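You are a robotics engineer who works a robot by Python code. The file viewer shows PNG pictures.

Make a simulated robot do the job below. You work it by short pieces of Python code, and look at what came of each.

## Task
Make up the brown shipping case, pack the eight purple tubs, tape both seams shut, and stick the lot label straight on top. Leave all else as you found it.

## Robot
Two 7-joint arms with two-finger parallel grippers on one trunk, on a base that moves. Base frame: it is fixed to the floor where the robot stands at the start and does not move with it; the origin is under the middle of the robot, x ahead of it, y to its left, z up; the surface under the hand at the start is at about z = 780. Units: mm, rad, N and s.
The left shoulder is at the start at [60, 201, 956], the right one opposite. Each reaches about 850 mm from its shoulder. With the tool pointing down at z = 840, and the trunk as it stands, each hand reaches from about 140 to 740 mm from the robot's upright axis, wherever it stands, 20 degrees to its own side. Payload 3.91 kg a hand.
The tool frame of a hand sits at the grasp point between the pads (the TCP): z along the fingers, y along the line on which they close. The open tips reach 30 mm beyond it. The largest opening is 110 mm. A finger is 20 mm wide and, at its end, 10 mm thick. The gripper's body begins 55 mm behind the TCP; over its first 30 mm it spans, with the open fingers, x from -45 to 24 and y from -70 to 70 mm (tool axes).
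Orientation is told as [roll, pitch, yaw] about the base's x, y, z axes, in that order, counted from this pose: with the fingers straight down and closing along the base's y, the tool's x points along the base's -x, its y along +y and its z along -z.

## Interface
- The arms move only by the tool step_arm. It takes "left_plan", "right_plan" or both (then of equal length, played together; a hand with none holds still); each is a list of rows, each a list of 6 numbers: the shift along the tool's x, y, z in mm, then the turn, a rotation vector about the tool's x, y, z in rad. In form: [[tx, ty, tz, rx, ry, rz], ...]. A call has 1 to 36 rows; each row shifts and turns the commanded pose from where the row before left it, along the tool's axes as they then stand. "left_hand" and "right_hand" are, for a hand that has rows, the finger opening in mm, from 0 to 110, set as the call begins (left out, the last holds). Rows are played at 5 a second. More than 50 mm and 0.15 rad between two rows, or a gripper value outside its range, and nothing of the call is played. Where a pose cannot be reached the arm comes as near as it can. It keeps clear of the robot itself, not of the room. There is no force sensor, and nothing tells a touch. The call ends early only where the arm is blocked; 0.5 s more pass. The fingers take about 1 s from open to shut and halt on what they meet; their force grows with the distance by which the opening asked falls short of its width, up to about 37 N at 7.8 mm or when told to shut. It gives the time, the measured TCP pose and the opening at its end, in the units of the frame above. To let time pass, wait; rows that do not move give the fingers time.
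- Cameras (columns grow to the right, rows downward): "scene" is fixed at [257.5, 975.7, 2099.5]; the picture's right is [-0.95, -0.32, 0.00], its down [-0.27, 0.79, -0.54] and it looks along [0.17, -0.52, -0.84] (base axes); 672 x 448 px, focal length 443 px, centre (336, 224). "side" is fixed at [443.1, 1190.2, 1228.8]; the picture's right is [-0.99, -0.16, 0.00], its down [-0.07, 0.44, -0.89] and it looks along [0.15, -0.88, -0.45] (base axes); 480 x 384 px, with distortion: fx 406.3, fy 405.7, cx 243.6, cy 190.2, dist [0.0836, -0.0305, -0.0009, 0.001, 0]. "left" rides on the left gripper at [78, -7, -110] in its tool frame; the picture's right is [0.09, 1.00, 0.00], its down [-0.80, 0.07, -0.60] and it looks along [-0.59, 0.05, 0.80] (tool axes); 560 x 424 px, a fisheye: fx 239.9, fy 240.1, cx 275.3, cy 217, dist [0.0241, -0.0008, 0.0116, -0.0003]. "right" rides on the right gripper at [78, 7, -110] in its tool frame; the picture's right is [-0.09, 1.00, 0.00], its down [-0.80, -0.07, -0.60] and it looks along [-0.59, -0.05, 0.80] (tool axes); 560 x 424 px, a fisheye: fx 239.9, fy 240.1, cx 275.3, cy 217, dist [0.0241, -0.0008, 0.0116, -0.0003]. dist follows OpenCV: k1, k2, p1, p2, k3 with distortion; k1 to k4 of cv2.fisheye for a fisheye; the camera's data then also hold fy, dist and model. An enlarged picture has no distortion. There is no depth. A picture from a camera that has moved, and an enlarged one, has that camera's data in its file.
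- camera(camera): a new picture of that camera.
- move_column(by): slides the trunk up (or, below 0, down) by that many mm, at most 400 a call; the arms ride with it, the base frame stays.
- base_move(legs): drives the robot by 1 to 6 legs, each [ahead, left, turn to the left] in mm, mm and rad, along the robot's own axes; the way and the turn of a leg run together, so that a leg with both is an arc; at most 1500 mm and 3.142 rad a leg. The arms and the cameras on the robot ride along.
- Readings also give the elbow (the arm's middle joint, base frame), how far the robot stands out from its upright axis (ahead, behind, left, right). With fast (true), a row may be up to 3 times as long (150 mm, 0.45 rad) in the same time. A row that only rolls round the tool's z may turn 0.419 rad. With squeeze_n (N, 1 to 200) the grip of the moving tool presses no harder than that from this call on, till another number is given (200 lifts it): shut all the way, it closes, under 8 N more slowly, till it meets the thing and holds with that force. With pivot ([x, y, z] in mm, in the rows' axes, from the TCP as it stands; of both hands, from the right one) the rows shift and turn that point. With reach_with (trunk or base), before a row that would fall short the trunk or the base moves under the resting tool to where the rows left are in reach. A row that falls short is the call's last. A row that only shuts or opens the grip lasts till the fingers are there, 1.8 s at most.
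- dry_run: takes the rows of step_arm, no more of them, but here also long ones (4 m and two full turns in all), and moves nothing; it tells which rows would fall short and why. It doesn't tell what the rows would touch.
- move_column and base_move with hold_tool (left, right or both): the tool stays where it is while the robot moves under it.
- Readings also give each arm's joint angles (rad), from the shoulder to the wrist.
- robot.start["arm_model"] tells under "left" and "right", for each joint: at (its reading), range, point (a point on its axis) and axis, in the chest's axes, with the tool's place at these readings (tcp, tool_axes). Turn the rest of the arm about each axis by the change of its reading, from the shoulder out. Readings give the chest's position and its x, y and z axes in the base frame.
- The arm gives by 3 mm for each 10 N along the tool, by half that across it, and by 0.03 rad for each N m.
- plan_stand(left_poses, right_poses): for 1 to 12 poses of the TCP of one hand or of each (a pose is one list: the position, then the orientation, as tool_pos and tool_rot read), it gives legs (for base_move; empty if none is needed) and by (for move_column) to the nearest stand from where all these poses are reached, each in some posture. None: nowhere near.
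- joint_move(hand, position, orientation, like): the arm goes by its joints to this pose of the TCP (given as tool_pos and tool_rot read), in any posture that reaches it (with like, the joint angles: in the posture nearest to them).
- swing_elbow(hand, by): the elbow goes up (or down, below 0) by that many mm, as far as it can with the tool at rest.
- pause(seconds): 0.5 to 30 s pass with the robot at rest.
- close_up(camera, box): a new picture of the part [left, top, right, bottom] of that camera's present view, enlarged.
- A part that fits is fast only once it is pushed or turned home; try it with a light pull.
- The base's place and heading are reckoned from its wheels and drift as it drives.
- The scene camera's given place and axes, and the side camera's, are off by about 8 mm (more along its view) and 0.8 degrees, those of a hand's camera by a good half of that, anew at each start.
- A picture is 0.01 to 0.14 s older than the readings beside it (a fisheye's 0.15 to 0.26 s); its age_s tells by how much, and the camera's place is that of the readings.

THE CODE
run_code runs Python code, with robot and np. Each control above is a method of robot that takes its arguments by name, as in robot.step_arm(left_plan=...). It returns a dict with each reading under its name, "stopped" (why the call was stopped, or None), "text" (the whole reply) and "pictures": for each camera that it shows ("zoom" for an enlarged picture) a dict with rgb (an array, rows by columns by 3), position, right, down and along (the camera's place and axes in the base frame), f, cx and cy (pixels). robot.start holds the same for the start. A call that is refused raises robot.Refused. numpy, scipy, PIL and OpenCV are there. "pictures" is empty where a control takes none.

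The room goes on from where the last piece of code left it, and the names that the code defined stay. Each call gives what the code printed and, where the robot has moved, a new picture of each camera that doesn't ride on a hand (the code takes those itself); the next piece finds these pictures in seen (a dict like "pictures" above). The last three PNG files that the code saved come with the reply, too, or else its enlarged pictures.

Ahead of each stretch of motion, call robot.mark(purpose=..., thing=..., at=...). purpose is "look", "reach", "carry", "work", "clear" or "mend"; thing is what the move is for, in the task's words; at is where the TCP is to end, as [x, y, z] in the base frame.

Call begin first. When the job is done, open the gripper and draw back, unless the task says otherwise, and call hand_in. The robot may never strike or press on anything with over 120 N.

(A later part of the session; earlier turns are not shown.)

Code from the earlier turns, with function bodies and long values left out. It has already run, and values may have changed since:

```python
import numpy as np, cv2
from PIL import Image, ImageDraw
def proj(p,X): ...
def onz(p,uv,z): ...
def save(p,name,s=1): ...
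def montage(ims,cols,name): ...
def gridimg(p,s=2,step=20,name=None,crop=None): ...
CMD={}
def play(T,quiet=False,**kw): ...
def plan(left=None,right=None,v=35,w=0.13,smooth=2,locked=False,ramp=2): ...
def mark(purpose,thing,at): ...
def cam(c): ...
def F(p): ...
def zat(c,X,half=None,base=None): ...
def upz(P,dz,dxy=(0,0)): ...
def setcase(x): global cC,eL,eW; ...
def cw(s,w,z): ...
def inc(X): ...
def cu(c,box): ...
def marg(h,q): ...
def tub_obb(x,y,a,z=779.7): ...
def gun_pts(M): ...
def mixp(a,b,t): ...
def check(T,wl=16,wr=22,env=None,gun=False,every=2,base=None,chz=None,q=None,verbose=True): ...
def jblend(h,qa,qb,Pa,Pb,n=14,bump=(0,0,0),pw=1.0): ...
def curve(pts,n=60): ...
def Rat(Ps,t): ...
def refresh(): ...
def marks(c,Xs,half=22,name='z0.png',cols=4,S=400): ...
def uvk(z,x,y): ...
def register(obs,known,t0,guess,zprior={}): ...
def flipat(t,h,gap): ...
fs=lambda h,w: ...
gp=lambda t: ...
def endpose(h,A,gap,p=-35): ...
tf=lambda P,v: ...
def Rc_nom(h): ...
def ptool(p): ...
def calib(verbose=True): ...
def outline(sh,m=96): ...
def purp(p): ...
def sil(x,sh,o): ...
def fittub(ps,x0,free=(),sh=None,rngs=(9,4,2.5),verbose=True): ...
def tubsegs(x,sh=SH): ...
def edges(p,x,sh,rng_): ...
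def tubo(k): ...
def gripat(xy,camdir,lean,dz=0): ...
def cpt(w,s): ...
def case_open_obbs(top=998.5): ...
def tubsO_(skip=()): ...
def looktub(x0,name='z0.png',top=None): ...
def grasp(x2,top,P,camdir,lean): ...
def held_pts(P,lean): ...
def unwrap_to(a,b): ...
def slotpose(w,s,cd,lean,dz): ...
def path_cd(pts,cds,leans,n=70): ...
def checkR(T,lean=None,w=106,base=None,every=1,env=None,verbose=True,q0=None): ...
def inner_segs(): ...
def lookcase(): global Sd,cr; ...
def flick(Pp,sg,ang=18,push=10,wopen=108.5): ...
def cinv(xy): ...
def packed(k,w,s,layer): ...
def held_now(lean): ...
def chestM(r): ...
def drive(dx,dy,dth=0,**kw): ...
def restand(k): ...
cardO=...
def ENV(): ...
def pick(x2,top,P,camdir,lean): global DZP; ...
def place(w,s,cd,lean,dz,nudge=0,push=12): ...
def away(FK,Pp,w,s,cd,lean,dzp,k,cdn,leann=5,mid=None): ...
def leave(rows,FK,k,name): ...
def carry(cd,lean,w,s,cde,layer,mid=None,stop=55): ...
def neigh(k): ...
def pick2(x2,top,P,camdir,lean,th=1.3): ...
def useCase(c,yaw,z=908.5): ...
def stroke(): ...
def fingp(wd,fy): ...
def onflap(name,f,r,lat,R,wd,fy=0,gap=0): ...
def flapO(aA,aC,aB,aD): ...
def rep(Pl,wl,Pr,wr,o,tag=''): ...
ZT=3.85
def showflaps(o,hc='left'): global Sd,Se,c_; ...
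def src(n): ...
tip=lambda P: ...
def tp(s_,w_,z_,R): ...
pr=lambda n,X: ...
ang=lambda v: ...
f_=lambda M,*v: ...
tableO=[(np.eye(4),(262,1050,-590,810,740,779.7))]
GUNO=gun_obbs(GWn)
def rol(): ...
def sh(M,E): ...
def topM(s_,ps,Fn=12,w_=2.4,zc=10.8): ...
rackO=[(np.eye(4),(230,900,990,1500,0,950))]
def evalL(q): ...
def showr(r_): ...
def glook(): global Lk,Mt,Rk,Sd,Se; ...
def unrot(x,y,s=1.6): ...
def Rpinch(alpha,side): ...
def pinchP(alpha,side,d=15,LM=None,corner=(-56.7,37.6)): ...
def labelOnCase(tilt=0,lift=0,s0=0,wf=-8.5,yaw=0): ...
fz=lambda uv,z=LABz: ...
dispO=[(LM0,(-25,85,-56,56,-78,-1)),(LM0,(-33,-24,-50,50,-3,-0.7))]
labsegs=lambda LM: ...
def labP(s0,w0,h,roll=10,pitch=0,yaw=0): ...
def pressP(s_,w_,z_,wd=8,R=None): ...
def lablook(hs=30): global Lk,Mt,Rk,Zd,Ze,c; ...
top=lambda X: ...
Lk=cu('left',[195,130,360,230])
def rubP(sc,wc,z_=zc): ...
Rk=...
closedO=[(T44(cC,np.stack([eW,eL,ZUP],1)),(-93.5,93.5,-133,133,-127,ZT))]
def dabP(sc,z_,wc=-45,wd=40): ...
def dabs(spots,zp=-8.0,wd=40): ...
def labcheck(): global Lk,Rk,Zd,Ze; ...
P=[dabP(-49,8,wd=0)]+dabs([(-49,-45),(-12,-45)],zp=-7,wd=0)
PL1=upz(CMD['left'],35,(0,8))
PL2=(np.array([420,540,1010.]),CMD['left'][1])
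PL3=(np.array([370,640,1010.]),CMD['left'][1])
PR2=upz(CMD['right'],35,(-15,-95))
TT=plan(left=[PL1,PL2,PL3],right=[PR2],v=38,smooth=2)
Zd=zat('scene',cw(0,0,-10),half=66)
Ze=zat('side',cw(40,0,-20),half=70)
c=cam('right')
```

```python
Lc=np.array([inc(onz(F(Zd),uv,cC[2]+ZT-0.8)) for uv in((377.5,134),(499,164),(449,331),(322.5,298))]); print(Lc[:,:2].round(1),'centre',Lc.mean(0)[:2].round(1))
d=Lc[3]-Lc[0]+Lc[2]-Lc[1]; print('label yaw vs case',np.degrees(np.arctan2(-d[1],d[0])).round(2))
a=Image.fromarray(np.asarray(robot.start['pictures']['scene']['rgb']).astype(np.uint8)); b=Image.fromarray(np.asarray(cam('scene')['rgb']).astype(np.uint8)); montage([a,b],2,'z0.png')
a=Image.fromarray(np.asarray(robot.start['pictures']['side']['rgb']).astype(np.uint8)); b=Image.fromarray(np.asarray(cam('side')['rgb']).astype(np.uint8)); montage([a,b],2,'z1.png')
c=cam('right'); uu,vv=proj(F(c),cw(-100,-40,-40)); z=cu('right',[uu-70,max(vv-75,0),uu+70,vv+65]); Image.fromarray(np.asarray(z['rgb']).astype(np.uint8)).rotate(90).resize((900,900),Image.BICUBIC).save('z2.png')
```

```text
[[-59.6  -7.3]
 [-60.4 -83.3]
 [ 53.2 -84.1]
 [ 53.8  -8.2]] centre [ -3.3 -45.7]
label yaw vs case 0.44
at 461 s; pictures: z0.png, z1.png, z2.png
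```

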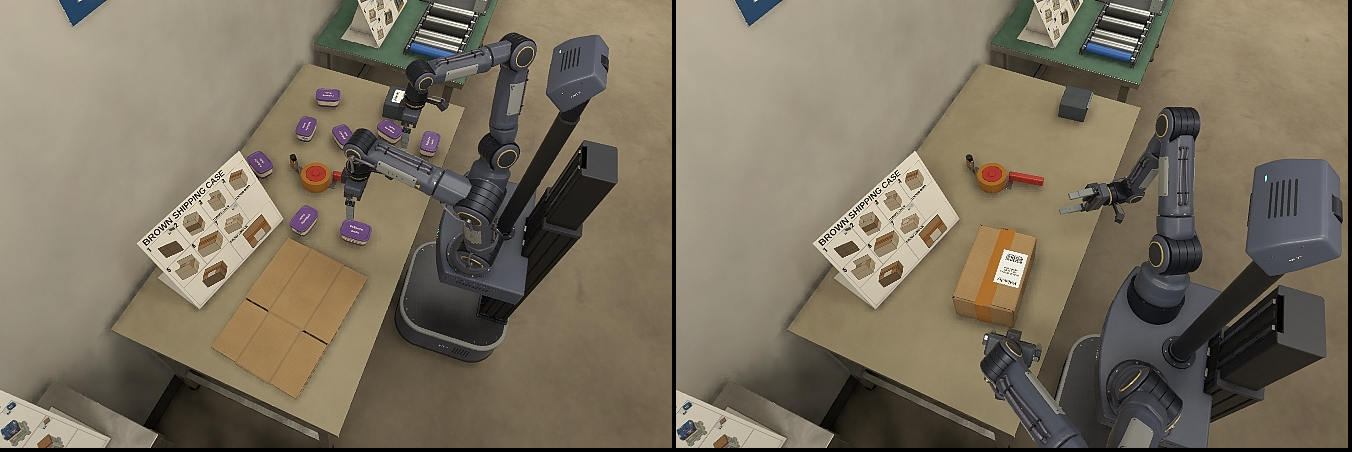

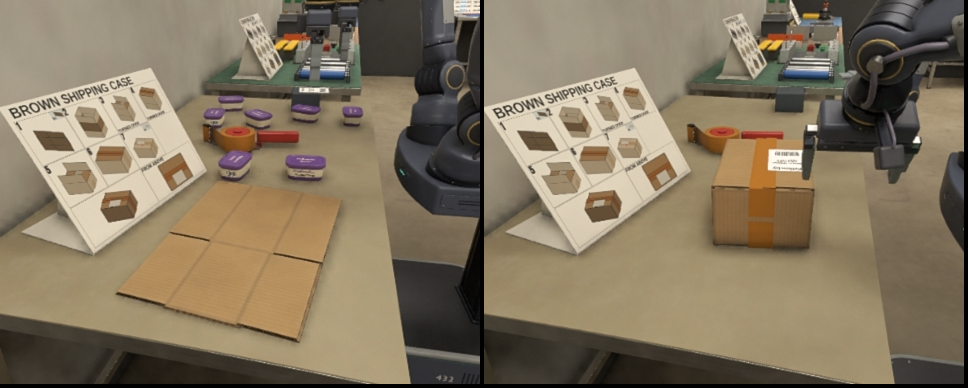

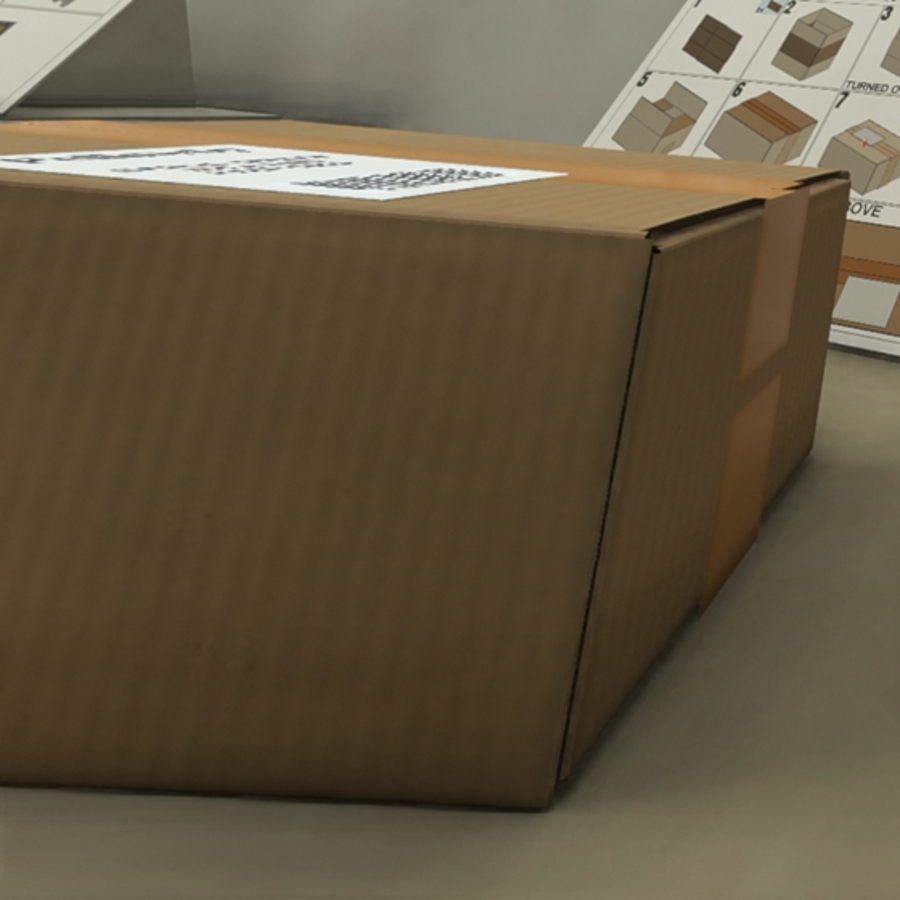

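Request:
hand_in()

```text
Handed in.
```

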